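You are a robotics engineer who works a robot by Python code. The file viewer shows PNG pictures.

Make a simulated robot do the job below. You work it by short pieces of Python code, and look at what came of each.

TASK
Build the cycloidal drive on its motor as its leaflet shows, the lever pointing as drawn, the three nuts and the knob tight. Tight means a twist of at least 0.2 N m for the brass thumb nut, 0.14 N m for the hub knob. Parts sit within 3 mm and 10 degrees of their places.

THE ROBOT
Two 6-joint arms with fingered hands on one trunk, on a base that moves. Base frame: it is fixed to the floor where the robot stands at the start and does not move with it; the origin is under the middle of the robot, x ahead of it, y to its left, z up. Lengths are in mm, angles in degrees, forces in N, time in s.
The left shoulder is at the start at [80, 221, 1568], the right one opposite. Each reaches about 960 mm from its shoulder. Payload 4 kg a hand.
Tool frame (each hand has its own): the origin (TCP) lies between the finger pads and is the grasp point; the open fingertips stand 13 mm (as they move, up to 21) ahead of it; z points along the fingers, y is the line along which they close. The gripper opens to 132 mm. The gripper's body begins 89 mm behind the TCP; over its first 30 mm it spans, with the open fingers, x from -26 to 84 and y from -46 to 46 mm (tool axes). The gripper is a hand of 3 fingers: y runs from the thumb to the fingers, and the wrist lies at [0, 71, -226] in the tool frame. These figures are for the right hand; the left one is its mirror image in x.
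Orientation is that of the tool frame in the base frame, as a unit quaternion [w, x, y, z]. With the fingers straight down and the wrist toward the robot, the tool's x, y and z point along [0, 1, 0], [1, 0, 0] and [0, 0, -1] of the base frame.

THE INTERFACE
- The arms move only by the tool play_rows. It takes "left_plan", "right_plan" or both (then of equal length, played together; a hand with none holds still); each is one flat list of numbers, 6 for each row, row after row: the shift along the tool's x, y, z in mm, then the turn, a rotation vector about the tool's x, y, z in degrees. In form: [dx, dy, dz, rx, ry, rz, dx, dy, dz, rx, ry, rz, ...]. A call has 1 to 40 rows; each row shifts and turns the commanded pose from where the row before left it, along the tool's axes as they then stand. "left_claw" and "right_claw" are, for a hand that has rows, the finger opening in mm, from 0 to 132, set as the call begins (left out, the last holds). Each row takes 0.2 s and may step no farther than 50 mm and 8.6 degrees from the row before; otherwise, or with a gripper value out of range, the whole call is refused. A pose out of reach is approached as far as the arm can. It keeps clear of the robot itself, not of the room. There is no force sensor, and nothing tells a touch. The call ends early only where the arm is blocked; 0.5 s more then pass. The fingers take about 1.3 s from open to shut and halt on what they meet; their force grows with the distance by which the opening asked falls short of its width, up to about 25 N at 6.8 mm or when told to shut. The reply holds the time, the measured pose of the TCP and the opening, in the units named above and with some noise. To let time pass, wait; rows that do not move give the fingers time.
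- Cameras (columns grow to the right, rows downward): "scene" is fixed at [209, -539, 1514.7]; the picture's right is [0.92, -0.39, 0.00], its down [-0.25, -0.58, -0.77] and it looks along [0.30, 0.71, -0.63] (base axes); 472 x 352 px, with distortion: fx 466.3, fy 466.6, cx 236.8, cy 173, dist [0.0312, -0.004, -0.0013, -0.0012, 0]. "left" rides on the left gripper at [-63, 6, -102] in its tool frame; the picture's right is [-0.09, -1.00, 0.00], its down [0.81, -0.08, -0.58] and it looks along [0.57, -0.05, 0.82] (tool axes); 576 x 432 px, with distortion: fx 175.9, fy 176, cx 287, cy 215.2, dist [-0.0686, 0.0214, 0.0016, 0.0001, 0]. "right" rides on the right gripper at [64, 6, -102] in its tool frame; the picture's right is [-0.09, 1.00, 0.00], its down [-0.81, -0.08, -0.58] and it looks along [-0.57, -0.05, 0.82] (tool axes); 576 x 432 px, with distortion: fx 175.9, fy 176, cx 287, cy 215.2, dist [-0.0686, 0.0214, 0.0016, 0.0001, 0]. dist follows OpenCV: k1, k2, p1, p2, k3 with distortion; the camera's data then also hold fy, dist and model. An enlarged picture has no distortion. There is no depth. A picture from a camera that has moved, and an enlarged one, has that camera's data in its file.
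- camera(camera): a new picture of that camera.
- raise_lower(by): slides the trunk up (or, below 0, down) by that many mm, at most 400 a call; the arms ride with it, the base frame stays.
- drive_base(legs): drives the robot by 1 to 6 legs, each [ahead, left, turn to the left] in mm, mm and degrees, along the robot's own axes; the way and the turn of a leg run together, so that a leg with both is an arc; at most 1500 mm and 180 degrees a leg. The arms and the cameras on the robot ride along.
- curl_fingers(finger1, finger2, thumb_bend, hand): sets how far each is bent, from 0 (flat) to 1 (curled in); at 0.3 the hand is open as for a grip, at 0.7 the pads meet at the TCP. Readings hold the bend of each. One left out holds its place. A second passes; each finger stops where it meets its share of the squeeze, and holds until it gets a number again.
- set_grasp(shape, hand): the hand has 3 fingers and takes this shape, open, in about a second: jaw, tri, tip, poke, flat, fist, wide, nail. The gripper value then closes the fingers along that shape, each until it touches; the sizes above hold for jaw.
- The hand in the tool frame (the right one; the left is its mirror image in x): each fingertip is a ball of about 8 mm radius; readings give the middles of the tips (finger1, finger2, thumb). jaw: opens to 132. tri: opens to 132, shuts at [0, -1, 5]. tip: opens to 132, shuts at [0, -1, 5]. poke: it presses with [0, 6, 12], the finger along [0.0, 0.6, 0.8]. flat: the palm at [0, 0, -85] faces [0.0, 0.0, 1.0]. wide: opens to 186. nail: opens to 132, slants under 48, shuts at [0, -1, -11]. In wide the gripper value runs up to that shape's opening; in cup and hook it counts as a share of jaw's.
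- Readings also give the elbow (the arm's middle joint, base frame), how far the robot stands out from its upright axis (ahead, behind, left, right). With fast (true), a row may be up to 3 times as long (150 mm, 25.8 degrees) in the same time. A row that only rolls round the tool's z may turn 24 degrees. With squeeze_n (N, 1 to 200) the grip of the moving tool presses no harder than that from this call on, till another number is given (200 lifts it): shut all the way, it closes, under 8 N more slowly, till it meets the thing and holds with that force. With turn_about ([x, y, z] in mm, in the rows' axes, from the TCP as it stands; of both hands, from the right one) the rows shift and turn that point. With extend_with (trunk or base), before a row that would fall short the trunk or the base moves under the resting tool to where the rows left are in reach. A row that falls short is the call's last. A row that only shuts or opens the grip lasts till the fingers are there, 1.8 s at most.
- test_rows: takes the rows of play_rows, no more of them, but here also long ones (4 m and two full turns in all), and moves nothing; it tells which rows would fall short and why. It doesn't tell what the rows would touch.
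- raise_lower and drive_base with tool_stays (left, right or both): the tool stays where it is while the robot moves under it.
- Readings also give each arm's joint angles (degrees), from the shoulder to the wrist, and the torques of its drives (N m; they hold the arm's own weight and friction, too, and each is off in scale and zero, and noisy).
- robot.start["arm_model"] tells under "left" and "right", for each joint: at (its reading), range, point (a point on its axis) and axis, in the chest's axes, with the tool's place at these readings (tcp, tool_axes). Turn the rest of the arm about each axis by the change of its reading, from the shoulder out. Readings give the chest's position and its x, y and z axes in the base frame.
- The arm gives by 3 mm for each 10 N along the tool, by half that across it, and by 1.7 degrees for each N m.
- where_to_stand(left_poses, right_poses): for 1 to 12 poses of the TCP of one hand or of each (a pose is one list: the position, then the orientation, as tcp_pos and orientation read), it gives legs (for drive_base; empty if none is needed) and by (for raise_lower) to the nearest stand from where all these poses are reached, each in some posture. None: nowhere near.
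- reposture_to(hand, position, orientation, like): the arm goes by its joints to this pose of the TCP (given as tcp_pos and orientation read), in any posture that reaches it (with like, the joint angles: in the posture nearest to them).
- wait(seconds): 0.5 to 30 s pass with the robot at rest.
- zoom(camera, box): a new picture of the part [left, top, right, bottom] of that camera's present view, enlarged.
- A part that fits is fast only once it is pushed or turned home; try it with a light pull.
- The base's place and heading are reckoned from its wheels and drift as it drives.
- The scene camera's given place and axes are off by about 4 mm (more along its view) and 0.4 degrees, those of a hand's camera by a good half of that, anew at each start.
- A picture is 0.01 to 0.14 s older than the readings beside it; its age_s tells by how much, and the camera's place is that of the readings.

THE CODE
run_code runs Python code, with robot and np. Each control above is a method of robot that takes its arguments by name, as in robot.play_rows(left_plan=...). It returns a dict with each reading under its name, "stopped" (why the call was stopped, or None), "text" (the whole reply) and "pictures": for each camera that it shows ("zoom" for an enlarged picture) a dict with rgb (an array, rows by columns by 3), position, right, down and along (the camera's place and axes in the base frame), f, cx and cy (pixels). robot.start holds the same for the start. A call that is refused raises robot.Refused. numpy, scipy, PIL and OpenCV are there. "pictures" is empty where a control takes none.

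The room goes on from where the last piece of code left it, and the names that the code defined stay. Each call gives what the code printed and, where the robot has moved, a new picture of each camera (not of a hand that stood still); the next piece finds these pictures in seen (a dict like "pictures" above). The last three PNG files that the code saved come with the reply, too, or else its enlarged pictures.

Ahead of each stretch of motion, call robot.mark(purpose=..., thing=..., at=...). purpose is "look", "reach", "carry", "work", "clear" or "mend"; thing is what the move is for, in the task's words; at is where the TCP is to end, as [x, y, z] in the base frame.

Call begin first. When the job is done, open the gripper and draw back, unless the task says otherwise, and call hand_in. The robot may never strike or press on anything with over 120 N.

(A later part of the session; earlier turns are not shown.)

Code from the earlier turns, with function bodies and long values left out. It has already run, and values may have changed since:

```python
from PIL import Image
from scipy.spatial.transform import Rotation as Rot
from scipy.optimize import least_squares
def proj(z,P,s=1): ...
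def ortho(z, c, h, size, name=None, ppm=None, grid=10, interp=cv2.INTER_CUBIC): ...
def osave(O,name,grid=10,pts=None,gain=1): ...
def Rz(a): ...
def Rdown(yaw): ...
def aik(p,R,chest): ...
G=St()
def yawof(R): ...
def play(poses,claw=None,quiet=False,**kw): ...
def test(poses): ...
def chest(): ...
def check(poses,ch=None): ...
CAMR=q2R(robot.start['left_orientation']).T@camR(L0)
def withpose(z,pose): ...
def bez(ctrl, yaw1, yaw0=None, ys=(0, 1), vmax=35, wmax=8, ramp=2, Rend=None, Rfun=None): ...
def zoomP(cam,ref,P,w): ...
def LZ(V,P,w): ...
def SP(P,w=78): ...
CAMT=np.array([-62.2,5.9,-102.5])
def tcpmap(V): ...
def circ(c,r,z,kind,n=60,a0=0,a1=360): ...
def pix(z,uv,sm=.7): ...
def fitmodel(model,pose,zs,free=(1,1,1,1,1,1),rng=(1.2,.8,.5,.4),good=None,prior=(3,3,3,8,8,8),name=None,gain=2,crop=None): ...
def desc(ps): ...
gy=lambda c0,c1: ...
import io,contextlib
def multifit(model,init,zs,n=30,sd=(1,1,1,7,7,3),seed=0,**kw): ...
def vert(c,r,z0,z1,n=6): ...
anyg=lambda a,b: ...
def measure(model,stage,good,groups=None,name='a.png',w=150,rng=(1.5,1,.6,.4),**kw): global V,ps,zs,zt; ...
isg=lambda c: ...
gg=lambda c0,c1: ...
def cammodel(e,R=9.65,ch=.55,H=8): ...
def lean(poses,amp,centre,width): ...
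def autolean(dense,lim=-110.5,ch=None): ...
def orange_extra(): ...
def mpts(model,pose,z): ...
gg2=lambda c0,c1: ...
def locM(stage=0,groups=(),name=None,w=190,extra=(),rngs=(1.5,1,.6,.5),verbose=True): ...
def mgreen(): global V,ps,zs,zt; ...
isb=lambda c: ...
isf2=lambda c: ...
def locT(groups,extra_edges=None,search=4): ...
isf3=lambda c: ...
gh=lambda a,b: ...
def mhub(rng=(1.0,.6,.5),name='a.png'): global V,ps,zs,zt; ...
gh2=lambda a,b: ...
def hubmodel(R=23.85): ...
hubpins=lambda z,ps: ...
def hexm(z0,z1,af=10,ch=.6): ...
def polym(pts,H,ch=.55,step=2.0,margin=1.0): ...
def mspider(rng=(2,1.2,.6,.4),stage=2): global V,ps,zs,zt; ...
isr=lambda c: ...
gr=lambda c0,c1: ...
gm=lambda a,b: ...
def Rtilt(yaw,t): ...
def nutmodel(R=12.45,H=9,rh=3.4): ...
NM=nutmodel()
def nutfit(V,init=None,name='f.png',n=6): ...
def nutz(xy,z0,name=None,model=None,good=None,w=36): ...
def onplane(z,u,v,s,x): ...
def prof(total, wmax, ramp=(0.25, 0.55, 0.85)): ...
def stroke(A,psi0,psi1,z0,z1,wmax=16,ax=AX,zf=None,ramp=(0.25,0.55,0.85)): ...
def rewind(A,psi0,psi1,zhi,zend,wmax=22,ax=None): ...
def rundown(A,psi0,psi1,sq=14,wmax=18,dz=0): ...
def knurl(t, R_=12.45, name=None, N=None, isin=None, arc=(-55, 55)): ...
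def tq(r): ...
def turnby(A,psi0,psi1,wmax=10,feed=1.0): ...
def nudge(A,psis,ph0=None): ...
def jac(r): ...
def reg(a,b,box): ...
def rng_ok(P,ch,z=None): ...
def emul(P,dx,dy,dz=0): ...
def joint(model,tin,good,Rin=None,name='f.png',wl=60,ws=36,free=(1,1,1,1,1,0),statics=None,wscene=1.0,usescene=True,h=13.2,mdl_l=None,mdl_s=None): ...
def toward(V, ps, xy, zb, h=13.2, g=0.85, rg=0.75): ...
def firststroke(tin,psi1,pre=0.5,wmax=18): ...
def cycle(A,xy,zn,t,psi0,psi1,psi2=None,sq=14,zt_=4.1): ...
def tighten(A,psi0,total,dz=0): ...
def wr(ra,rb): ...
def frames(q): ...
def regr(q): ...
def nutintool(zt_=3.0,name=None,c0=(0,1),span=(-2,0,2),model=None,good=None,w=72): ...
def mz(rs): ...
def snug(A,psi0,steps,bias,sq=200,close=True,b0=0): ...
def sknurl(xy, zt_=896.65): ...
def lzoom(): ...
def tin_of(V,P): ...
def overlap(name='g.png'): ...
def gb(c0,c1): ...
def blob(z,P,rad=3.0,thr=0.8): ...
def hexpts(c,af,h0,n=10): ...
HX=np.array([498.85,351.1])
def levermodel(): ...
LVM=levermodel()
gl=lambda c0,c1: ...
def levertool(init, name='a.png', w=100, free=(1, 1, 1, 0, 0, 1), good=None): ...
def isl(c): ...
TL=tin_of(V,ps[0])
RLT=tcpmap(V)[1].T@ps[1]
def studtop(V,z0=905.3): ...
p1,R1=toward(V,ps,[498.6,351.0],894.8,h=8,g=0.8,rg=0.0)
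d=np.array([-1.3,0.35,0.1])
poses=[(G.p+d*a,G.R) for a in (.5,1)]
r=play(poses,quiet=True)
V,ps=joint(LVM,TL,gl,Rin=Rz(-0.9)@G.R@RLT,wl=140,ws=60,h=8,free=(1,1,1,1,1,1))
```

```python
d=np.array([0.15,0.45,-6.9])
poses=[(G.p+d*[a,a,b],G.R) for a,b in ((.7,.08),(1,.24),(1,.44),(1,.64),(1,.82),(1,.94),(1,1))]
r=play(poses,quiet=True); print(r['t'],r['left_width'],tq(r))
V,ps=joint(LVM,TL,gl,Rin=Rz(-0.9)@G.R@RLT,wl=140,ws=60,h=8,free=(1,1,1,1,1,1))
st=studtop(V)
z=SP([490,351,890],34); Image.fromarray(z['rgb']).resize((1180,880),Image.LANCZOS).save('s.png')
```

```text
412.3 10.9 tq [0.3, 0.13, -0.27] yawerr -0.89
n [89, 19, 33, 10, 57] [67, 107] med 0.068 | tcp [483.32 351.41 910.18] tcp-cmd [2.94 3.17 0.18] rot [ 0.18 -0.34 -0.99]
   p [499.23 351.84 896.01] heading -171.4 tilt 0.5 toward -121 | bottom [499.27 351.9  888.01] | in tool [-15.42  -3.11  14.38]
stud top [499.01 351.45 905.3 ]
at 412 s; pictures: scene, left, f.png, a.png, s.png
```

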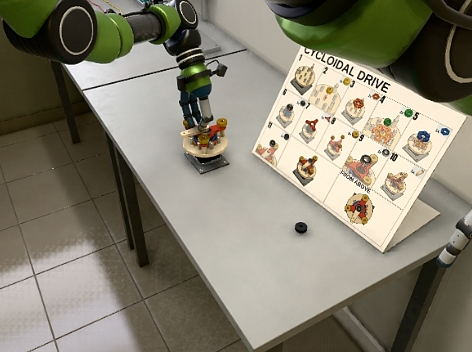

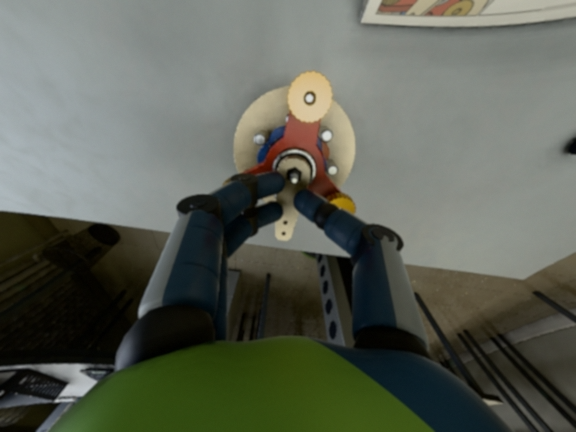

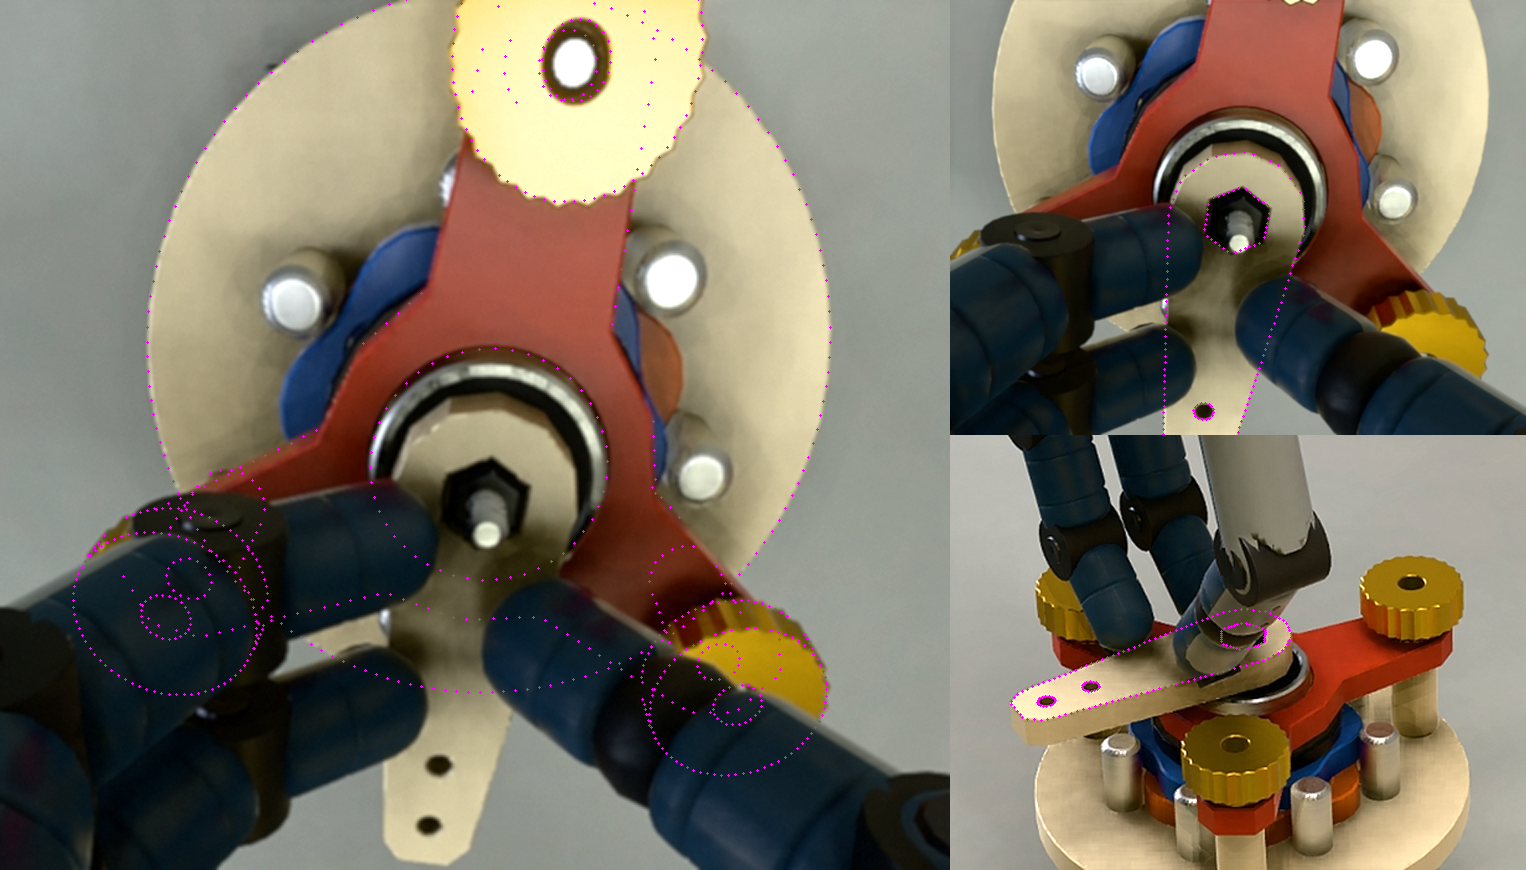

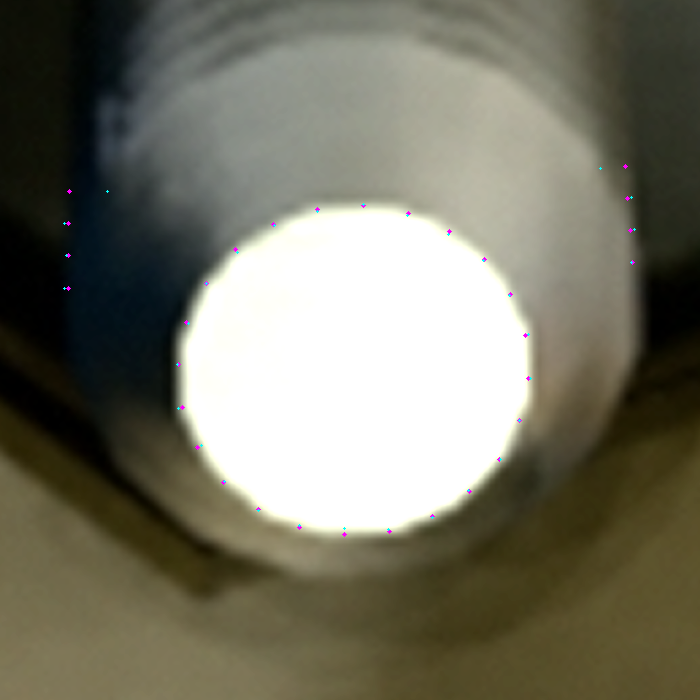

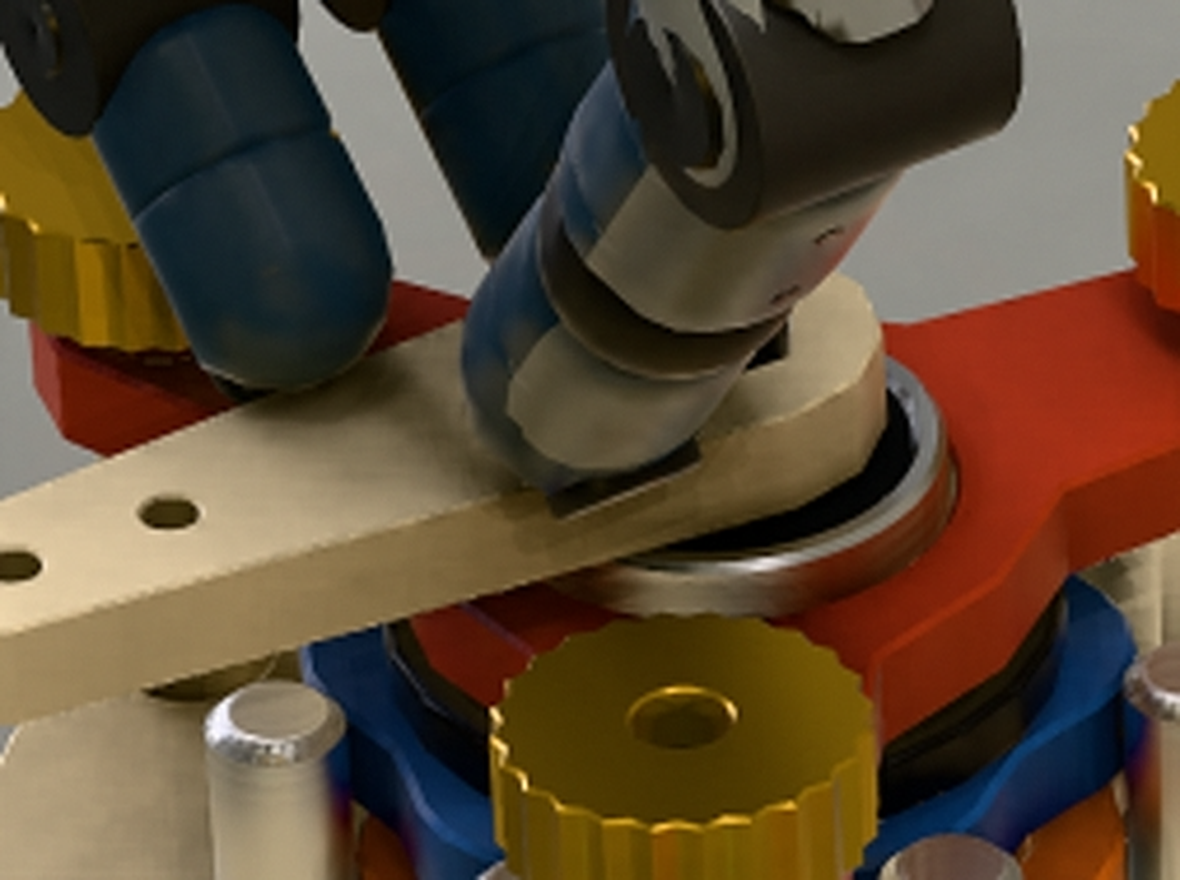

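```python
z=SP([599,42,805],24); Image.fromarray(np.clip((z['rgb']/255.)**0.55*255,0,255).astype(np.uint8)).resize((1180,880),Image.LANCZOS).save('s.png')
O=ortho(z,(599,42),810.2,40); O['im']=np.clip((O['im']/255.)**0.55*255,0,255).astype(np.uint8); osave(O,'o.png',5)
for m in NM: print({k:(np.linalg.norm(v[0,:2]).round(2),v[0,2],len(v)) if k=='P' else v for k,v in m.items() if k in('P','kind','cyl')})
for psi in (135,140,145,150,155,160):
    for P in ([599,42,813],[599,42,860]):
        q=aik(np.array(P,float),Rdown(psi),chest()); print(psi,P,None if q is None else q.round(0))
```

```text
{'P': (np.float64(12.45), np.float64(-0.2), 72), 'kind': 'all'}
{'P': (np.float64(12.45), np.float64(-8.8), 72), 'kind': 'front'}
{'P': (np.float64(3.4), np.float64(-0.3), 24), 'kind': 'all'}
{'cyl': (array([0, 0]), 12.649999999999999, -8, -1, 6)}
135 [599, 42, 813] [  0.  25.   0.  31.  50. -37.  98.]
135 [599, 42, 860] [  0.  17.   0.  53.  39. -47. 113.]
140 [599, 42, 813] [ -0.  23.   0.  33.  48. -34. 105.]
140 [599, 42, 860] [ -0.  16.   0.  54.  36. -44. 120.]
145 [599, 42, 813] [ -1.  22.   0.  35.  45. -31. 112.]
145 [599, 42, 860] [ -1.  15.   0.  55.  33. -41. 126.]
150 [599, 42, 813] [ -2.  21.   0.  37.  41. -28. 120.]
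150 [599, 42, 860] [ -2.  15.   0.  56.  29. -38. 134.]
155 [599, 42, 813] [ -2.  21.   0.  38.  35. -25. 130.]
155 [599, 42, 860] [ -2.  14.   0.  57.  25. -36. 142.]
160 [599, 42, 813] [ -3.  20.   0.  39.  29. -23. 140.]
160 [599, 42, 860] [ -3.  14.   0.  57.  19. -34. 151.]
at 412 s; pictures: s.png, o.png
```

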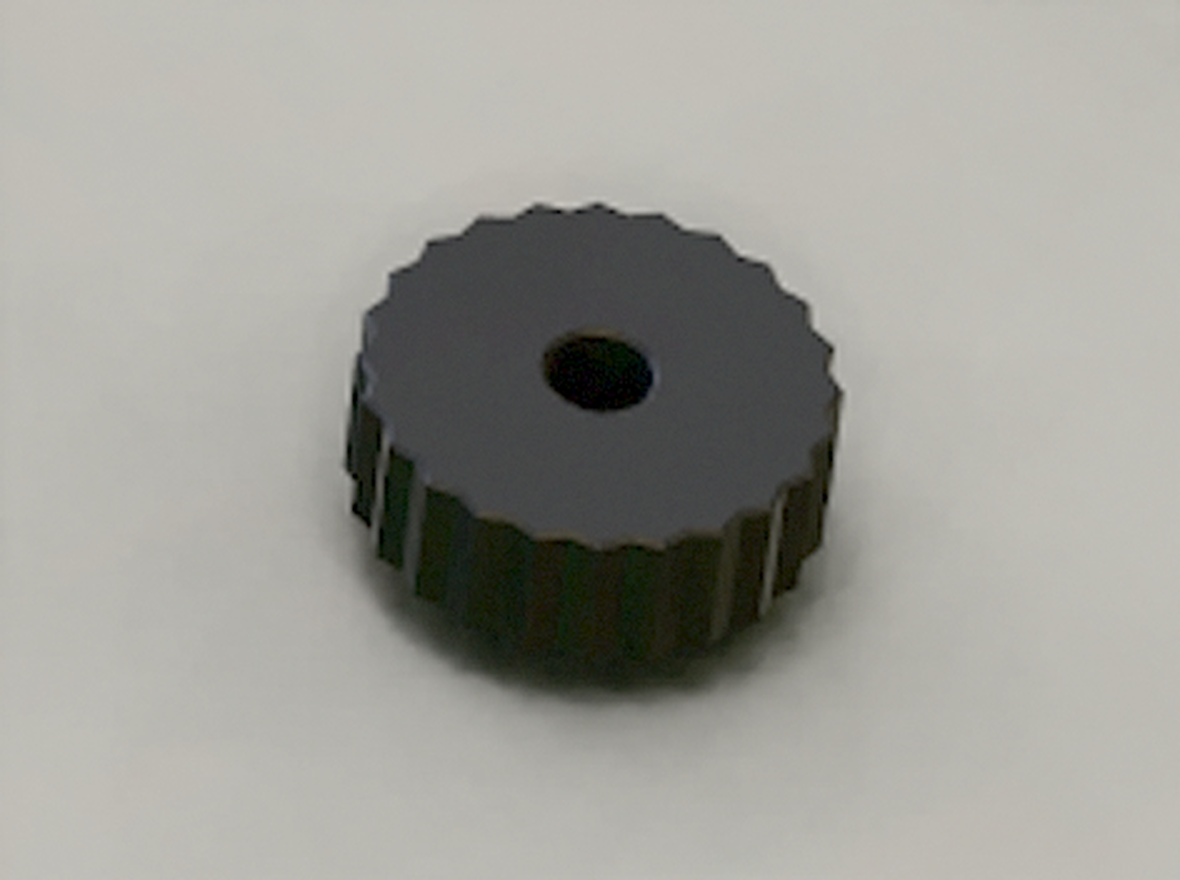

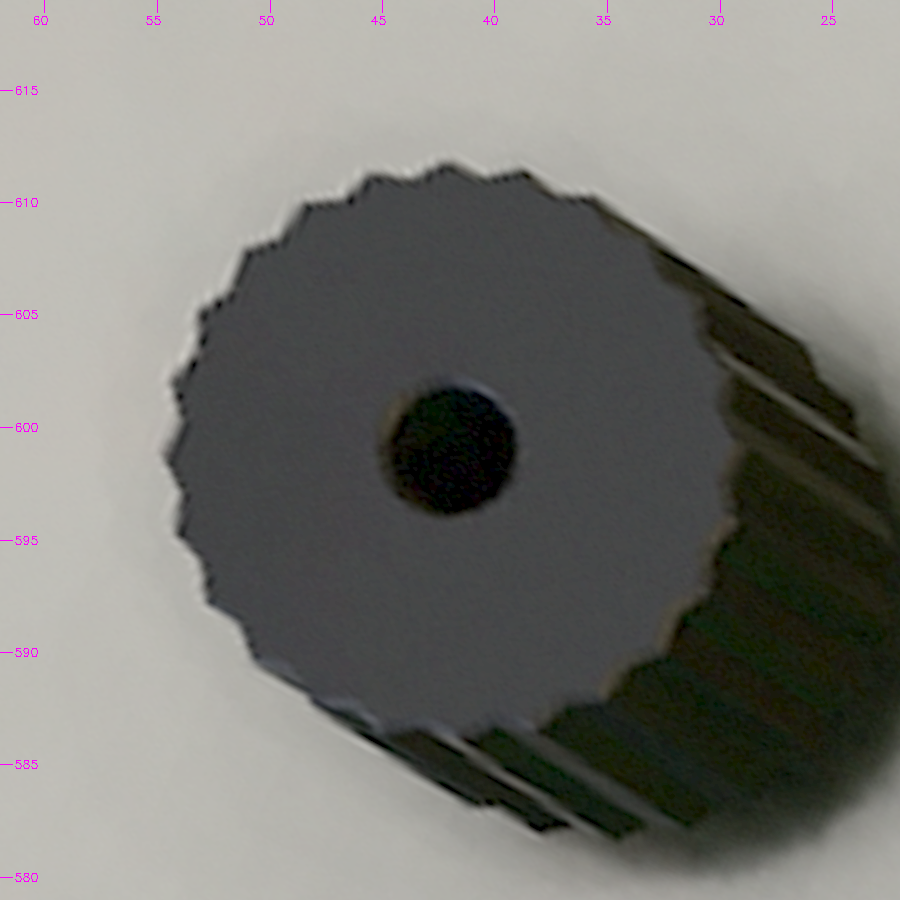

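```python
KM=[circ((0,0),12.45,-.2,'all',72),circ((0,0),12.45,-8.8,'front',72),circ((0,0),2.85,-.3,'all',24),vert((0,0),12.65,-8,-1,6)]
KP=np.array([598.95,42.05,810.2]); PSK=142.0
p=G.p.copy(); R0=G.R.copy()
lift=[(p+[0,0,dz],R0) for dz in (0.0,0.5,2.5,7,14,22)]
goal=KP-Rdown(PSK)@[-0.2,1,0]+[0,0,3.6]
hov=goal-[2.0,1.0,0]+[0,0,15]
sv=(G.p.copy(),G.R.copy()); G.p,G.R=lift[-1]
poses=bez([[483,345,965],[560,170,950],[hov[0],hov[1]+4,895],hov],PSK,ys=(0.05,0.9),vmax=30,wmax=6,ramp=2,Rend=Rdown(PSK))
ok=check(poses); print(np.array([np.r_[p_,yawof(R)] for p_,R in poses]).round(0))
G.p,G.R=sv
if ok:
    robot.mark(purpose='clear',thing='lever',at=[float(x) for x in lift[-1][0]])
    r=play(lift,claw=22,quiet=True); print(r['t'],r['left_width'],tq(r))
    V,_=joint(None,[0,0,0],gy,name=None)
    zl=LZ(V,[478,348,896],130); zs=SP([478,348,892],60)
    LVP=fitmodel(LVM,(np.array([499.2,351.7,895.8]),Rz(188.5)),[zl,zs],good=gl,name='a.png',gain=1.2); print(desc(LVP))
```

```text
15 rows; q min [  -1.   10.    0.   43.   35. -101.   64.] max [ 40.  19.   0.  76.  41. -36. 121.] jump 8.0
[[483. 343. 939. 103.]
 [490. 326. 945. 104.]
 [502. 300. 948. 107.]
 [513. 273. 947. 111.]
 [524. 246. 944. 115.]
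 [534. 220. 939. 119.]
 [545. 193. 933. 123.]
 [554. 167. 926. 127.]
 [564. 141. 917. 131.]
 [573. 116. 906. 135.]
 [582.  91. 893. 138.]
 [589.  69. 877. 141.]
 [595.  50. 856. 142.]
 [597.  42. 838. 142.]
 [598.  40. 829. 142.]]
414.5 21.8 tq [0.51, -0.29, -0.22] yawerr -0.66
n [105, 26, 42, 28, 64] [] med 0.103 | tcp [483.13 351.12 931.4 ] tcp-cmd [ 2.75  2.87 -0.6 ] rot [ 0.08 -0.25 -0.96]
fit n [107, 69] med res 0.127 dx [ 0.69  0.05  0.32 -0.69 -2.24 -1.07]
p [499.89 351.75 896.12] heading -172.6 tilt 2.3 toward 162
at 415 s; pictures: scene, left, a.png
```

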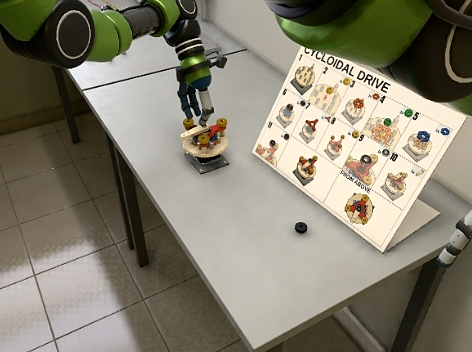

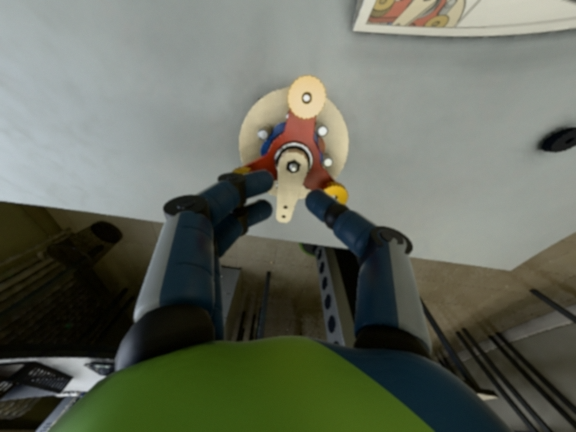

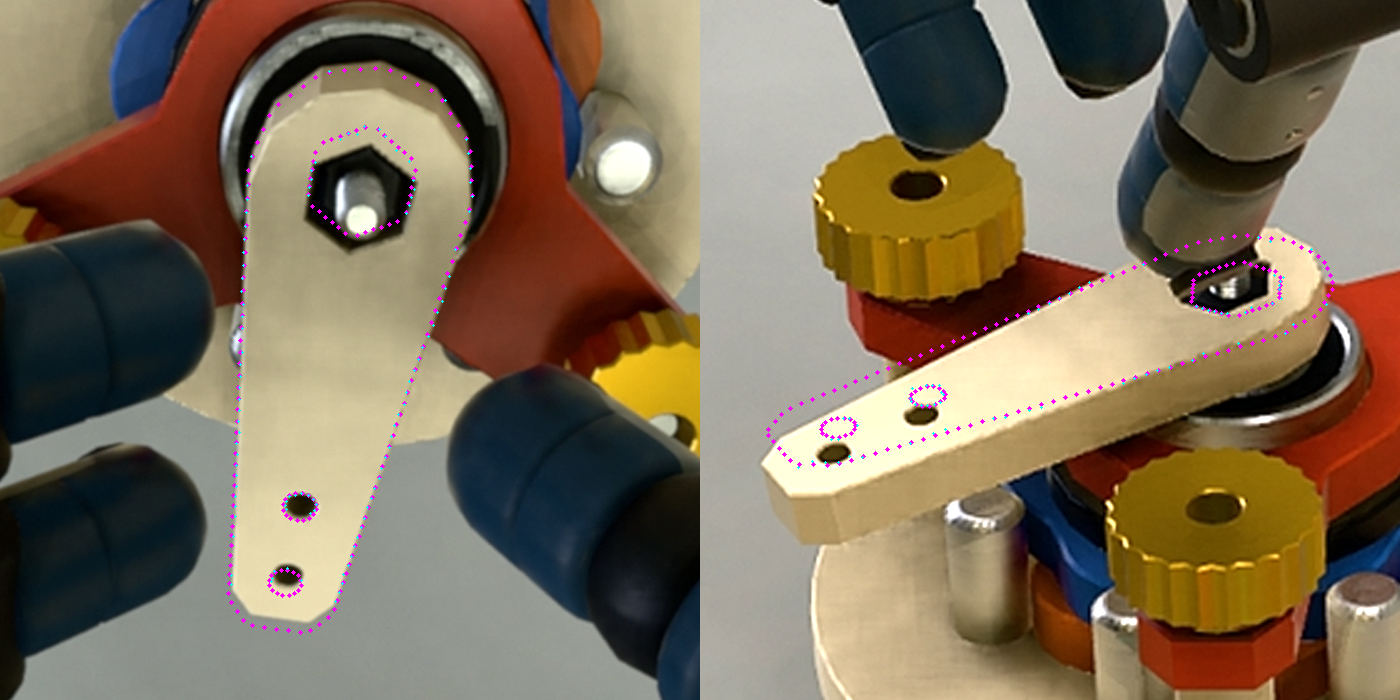

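```python
R0=Rz(187.5)@Rot.from_euler('y',7,degrees=True).as_matrix()
LVP=multifit(LVM,(np.array([498.0,351.6,897.5]),R0),[zl,zs],n=25,sd=(.7,.5,.7,1.5,1.5,1),good=gl,name='a.png',gain=1.2); print(desc(LVP))
z=SP([495,351,894],26); Image.fromarray(z['rgb']).resize((1180,880),Image.LANCZOS).save('s.png')
z=LZ(V,[498,351,897],45); Image.fromarray(z['rgb']).resize((1152,864),Image.LANCZOS).save('b.png')
```

```text
80.2 p [498.44 351.54 897.47] heading -172.2 tilt 7.0 toward -177
80.2 p [498.44 351.54 897.47] heading -172.2 tilt 7.0 toward -177
80.2 p [498.44 351.54 897.47] heading -172.2 tilt 7.0 toward -177
80.2 p [498.44 351.54 897.47] heading -172.2 tilt 7.0 toward -177
fit n [169, 154] med res 0.062 dx [-0.   -0.01  0.   -0.01 -0.   -0.01]
p [498.44 351.53 897.47] heading -172.2 tilt 7.0 toward -177
at 415 s; pictures: a.png, s.png, b.png
```

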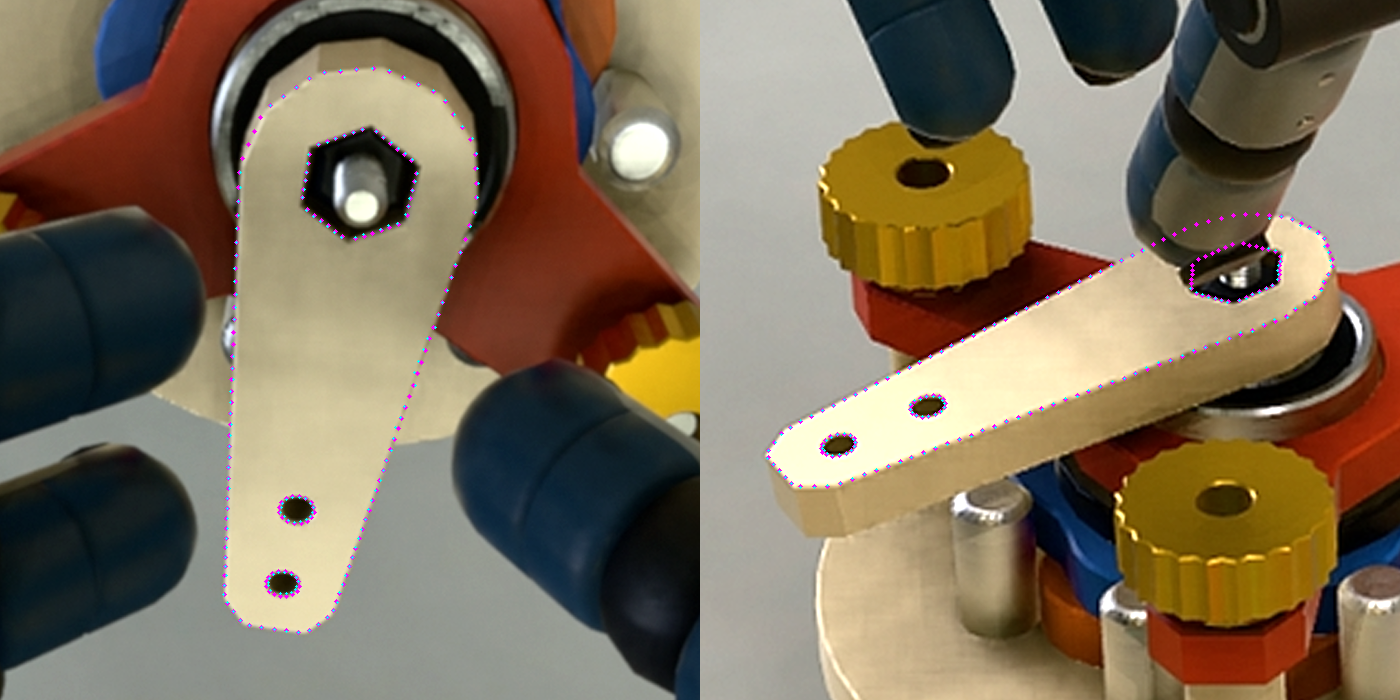

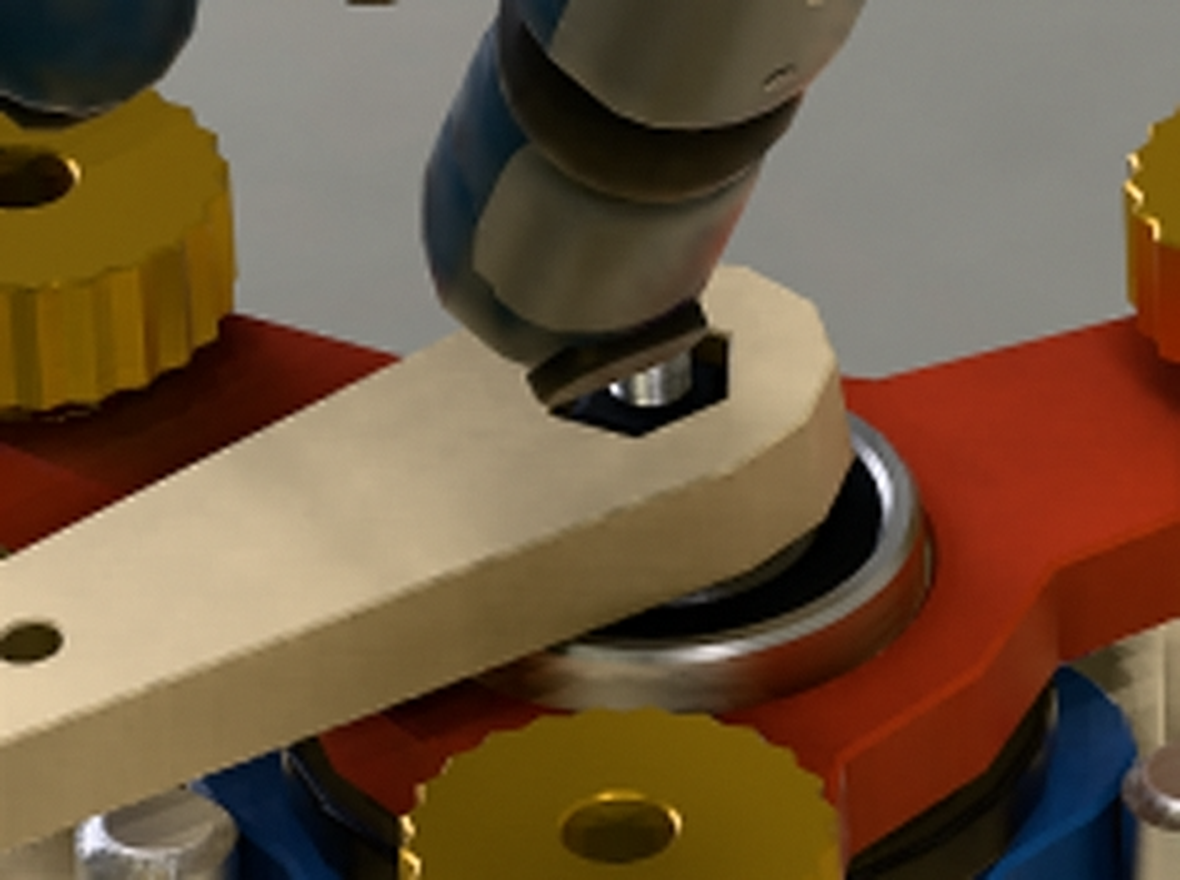

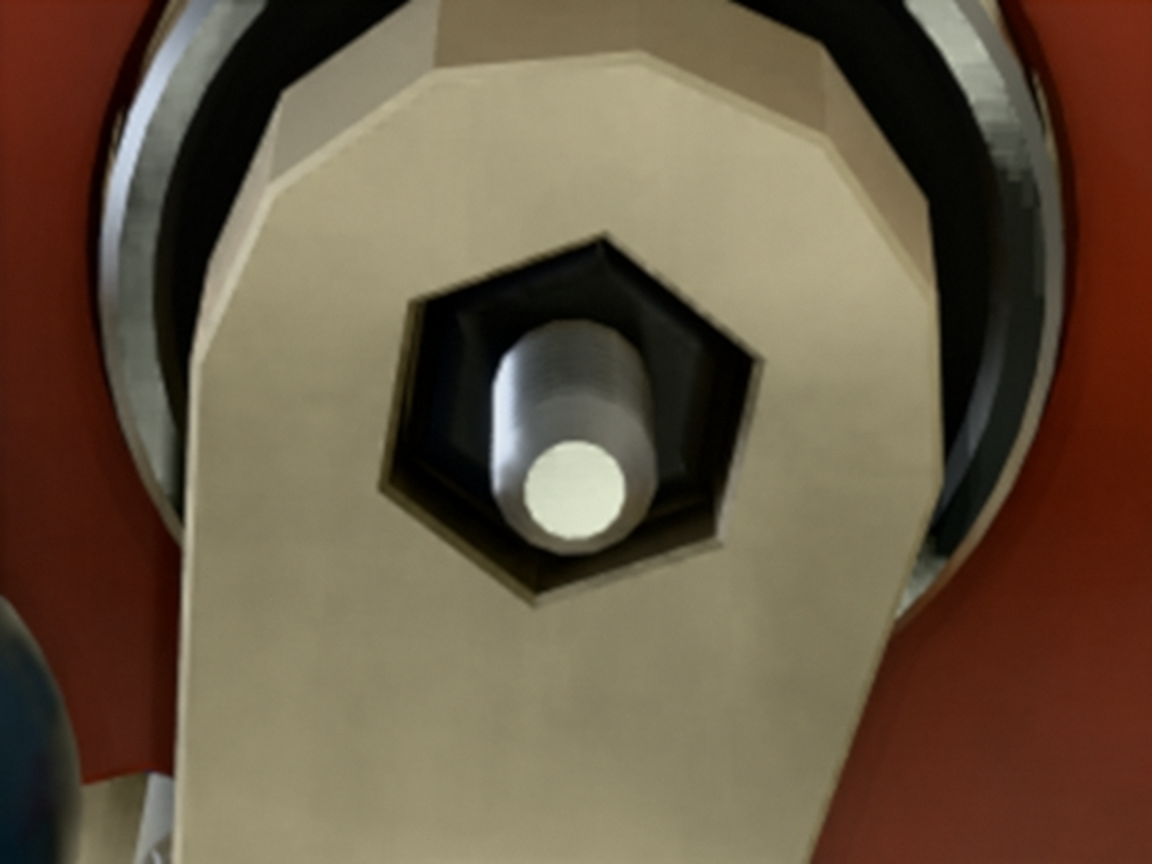

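```python
robot.mark(purpose='reach',thing='hub knob',at=[float(x) for x in goal])
poses=bez([[483,345,965],[560,170,950],[hov[0],hov[1]+4,895],hov],PSK,ys=(0.05,0.9),vmax=30,wmax=6,ramp=2,Rend=Rdown(PSK))
if check(poses):
    r=play(poses,claw=35,quiet=True); print(r['t'],r['left_width'],r['left_tcp_pos'],tq(r))
    t=nutintool(19.0,name='a.png',c0=(0,0),span=(-4,-2,0,2,4),model=KM,good=gh2,w=72)
```

```text
15 rows; q min [  -1.   10.    0.   43.   35. -101.   64.] max [ 40.  19.   0.  76.  41. -36. 121.] jump 8.0
418.0 33.8 [597.3, 40.2, 828.4] tq [0.33, 0.37, -0.25] yawerr -0.66
part in tool [-2.43 -0.63 16.84] score 27.0
at 418 s; pictures: scene, left, a.png
```

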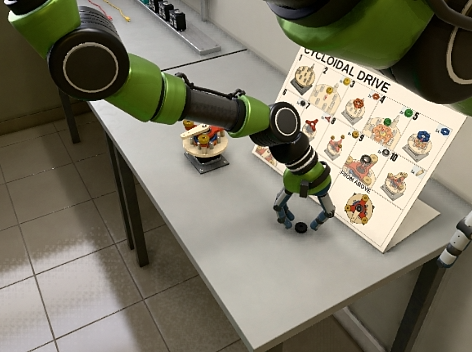

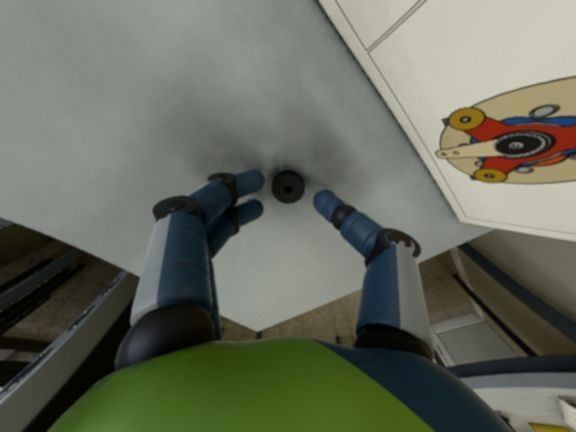

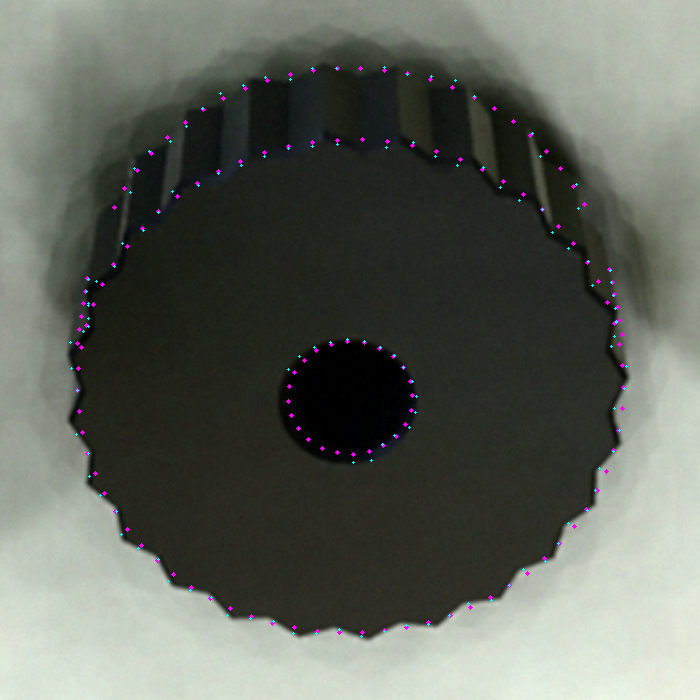

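```python
KM=[circ((0,0),12.45,-.2,'all',72),circ((0,0),12.45,-8.8,'front',72),circ((0,0),3.05,-.15,'all',24),vert((0,0),12.65,-8,-1,6)]
t=nutintool(17.0,c0=(-2.4,-.6),span=(-1,0,1),model=KM,good=gh2,w=72)
d=G.R@(t-[-0.2,1.0,3.8])
poses=[(G.p+d*[.55,.55,.25],G.R),(G.p+d*[.95,.95,.6],G.R),(G.p+d*[1,1,.87],G.R),(G.p+d,G.R)]
r=play(poses,quiet=True); print(r['t'],r['left_width'],r['left_tcp_pos'],tq(r))
t=nutintool(4.0,name='a.png',span=(-2,0,2),model=KM,good=gh2,w=72)
```

```text
part in tool [-2.84 -0.44 15.83] score 25.7
419.1 33.8 [599.3, 39.7, 817.3] tq [0.24, 0.45, -0.33] yawerr -0.66
part in tool [-1.51  0.67  3.91] score 25.3
at 419 s; pictures: scene, left, a.png
```

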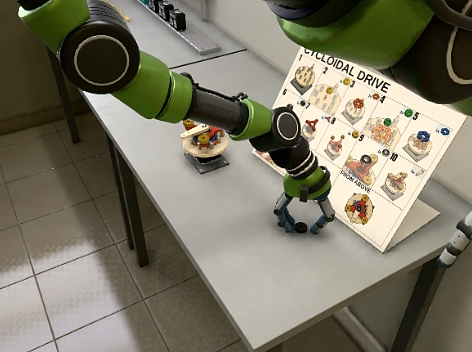

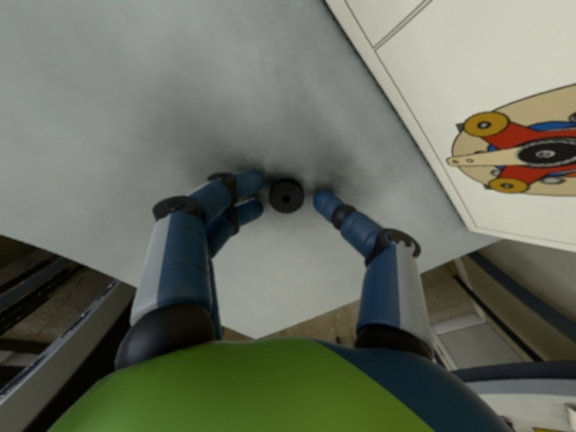

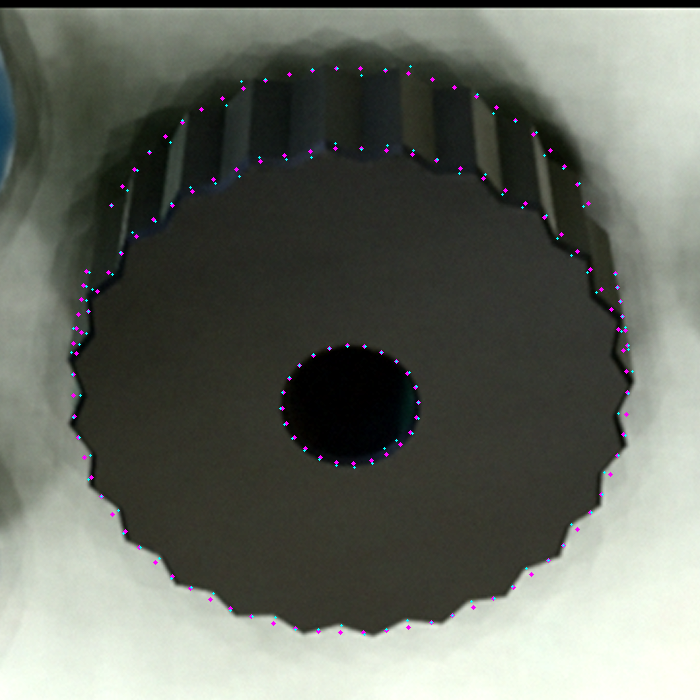

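```python
z=SP([599,42,810],50); Image.fromarray(np.clip((z['rgb']/255.)**0.7*255,0,255).astype(np.uint8)).resize((1180,880),Image.LANCZOS).save('s.png')
for L in G.log:
    r_=L['r']
    if L['p'][2]<818 and r_['t']>100: print(r_['t'],r_['left_width'],r_['left_tcp_pos'],L['p'].round(1),round(yawof(L['R'])))
print(G.p)
# depth from the knurl's pitch circle, tooth by tooth
def teethfit(t0,name=None,w=60,arc=(-100,100),R_=12.45):
    ref=robot.camera(camera='left')['pictures']['left']
    Rt=G.R; pt=G.p; pose=(pt+Rt@CAMT,Rt@CAMR); t=np.array(t0,float)
    z=withpose(zoomP('left',withpose(ref,pose),pt+Rt@t,w),pose)
    for it in range(3):
        a=np.radians(np.arange(arc[0],arc[1],.5)); rr=np.arange(R_-1.3,R_+1.3,.04)
        P=np.stack([t[0]+rr[None]*np.cos(a)[:,None],t[1]+rr[None]*np.sin(a)[:,None],t[2]+0*rr[None]*a[:,None]],-1)
        uv=proj(z,(pt+P.reshape(-1,3)@Rt.T)).reshape(len(a),len(rr),2)
        v=pix(z,uv); g=np.linalg.norm(np.gradient(v,axis=1),axis=-1); e=rr[g.argmax(1)]
        A=np.c_[np.ones(len(a)),np.cos(a),np.sin(a),np.cos(24*a),np.sin(24*a)]
        s=least_squares(lambda x:A@x-e,[R_,0,0,0,0],loss='cauchy',f_scale=.1); x=s.x
        c=t+[x[1],x[2],0]; t=CAMT+(c-CAMT)*R_/x[0]
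    print('t',t.round(2),'amp %.2f'%np.hypot(x[3],x[4]),'phase %.2f'%(np.degrees(np.arctan2(x[4],x[3]))/24),'res %.3f'%np.median(abs(s.fun))); return t
teethfit(t)
```

```text
114.7 37.0 [491.8, 251.2, 814.2] [489.8 252.5 815.2] -172
115.9 19.0 [491.6, 251.8, 814.6] [489.8 252.5 815.2] -172
200.6 36.4 [423.4, -24.9, 814.5] [423.  -23.8 814.6] 140
201.8 19.3 [422.9, -25.3, 814.6] [422.6 -24.3 815. ] 140
274.7 32.7 [448.1, -102.8, 815.1] [ 450.2 -103.   812.7] 132
275.8 19.4 [448.0, -101.8, 813.6] [ 451.  -101.9  812.5] 132
378.0 39.6 [404.6, 97.8, 816.6] [405.6  97.5 816.8] 165
399.3 33.2 [422.9, 227.2, 817.0] [421.8 226.9 815.4] 51
400.6 14.2 [422.5, 227.1, 817.3] [421.8 226.9 815.4] 51
419.1 33.8 [599.3, 39.7, 817.3] [600.4  41.5 816.8] 142
[600.37  41.48 816.77]
t [-1.45  0.64  4.3 ] amp 0.28 phase 4.89 res 0.023
at 419 s; pictures: s.png
```

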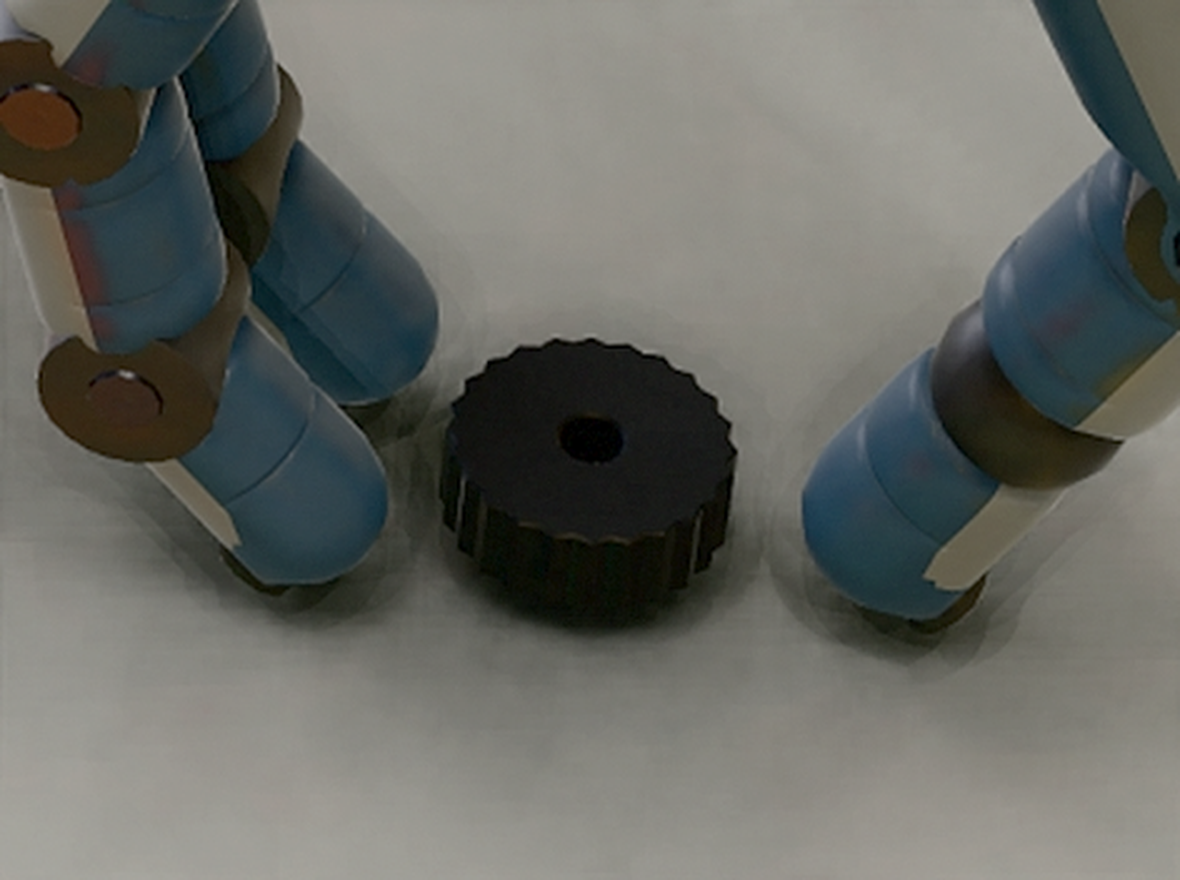

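```python
p1=G.p+G.R@np.array([-0.9,-0.2,1.0])
r=play([(p1,G.R),(p1,G.R),(p1,G.R)],claw=0,squeeze_n=14,quiet=True); print(r['t'],r['left_width'],r['left_tcp_pos'],r['left_fingertips'],tq(r))
t=nutintool(3.5,name='a.png',span=(-1,0,1),model=KM,good=gh2,w=72); t=teethfit(t,arc=(-60,30))
z=SP([599,42,810],50); Image.fromarray(np.clip((z['rgb']/255.)**0.7*255,0,255).astype(np.uint8)).resize((1180,880),Image.LANCZOS).save('s.png')
```

```text
421.1 18.6 [599.0, 39.5, 816.5] [[-11.7, 17.1, 5.7], [11.6, 17.7, 5.1], [0.0, -14.8, 3.4]] tq [0.17, 0.19, -0.23] yawerr -0.66
part in tool [0.29 2.72 2.56] score 19.1
t [0.46 2.24 3.41] amp 0.28 phase -6.61 res 0.029
at 421 s; pictures: scene, left, a.png, s.png
```

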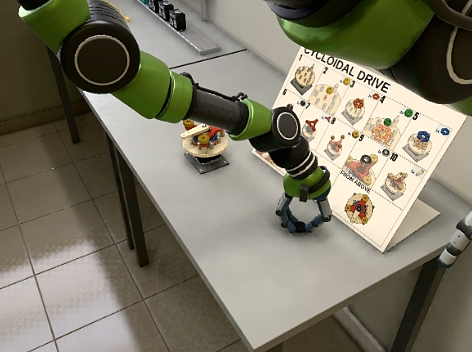

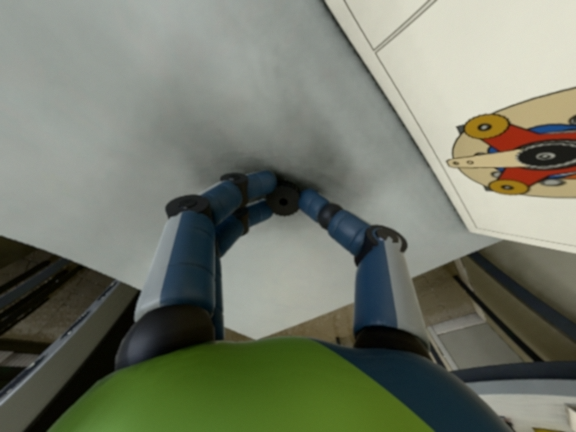

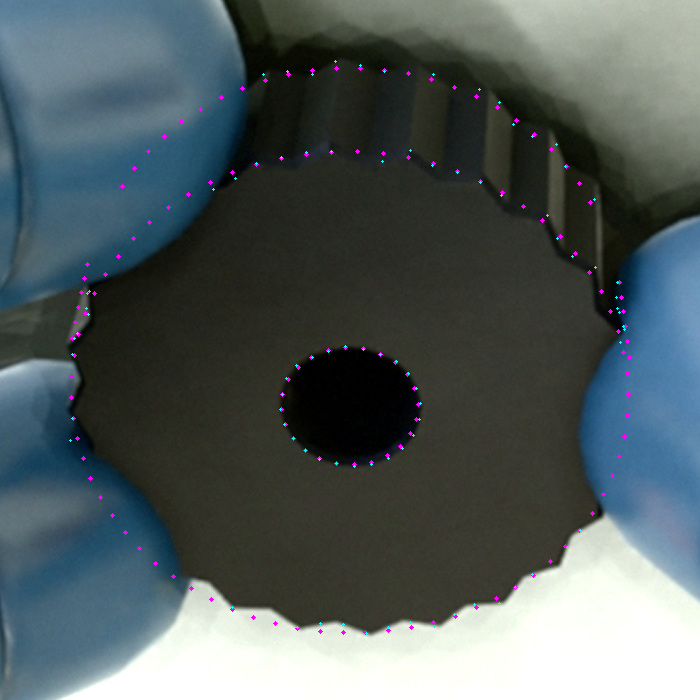

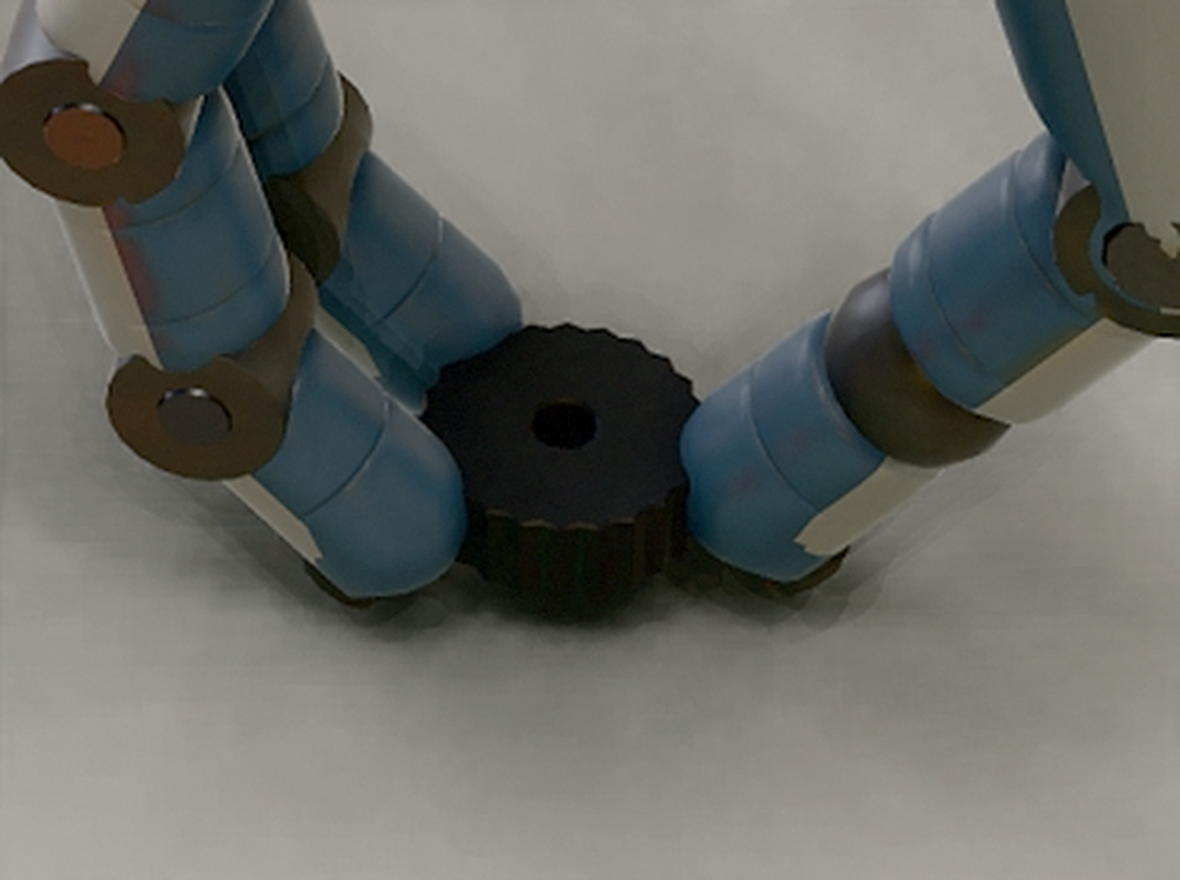

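```python
TK=np.array([0.2,1.8,3.4]); ST=np.array([499.0,351.4])
up_t=np.array([0,np.sin(np.radians(2.3)),-np.cos(np.radians(2.3))])
R0=Rdown(200.0); u=R0@up_t; Rc=Rot.from_rotvec(np.cross(u,[0,0,1])).as_matrix()@R0
b_t=TK-13*up_t
pc=np.r_[ST,909.0]-Rc@b_t-[2.3,0.9,0.2]
p=G.p.copy(); sv=(G.p.copy(),G.R.copy())
lift=[(p+[0,0,z_],G.R) for z_ in (0.8,3,8)]
G.p,G.R=lift[-1]
poses=lift+bez([[p[0]-1,p[1]+2,905],[560,170,975],[pc[0]+4,pc[1]-12,965],pc],200.0,ys=(0.15,0.97),vmax=26,wmax=6,ramp=2,Rend=Rc)
G.p,G.R=sv
ok=check(poses); print(np.array([np.r_[p_,yawof(R)%360] for p_,R in poses]).round(0)); test(poses)
```

```text
20 rows; q min [ -0.   4.   0.  35.  11. -56. 109.] max [ 35.  23.   0.  86.  46. -33. 161.] jump 8.0
[[601.  42. 817. 142.]
 [601.  42. 819. 142.]
 [601.  42. 824. 142.]
 [601.  43. 832. 142.]
 [599.  47. 849. 142.]
 [595.  60. 871. 142.]
 [590.  77. 890. 143.]
 [583.  96. 905. 146.]
 [576. 118. 918. 150.]
 [569. 140. 928. 155.]
 [561. 164. 937. 160.]
 [553. 188. 943. 165.]
 [545. 212. 948. 171.]
 [537. 236. 951. 177.]
 [529. 261. 952. 183.]
 [521. 285. 952. 188.]
 [513. 310. 949. 193.]
 [505. 333. 941. 198.]
 [500. 347. 932. 200.]
 [498. 351. 925. 200.]]
20 rows; every row is in reach
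left fingertips at the last pose, as now bent (base frame): [[480.0, 357.0, 921.0], [487.0, 334.0, 921.0], [514.0, 356.0, 922.0]]
at 421 s; pictures: scene
```

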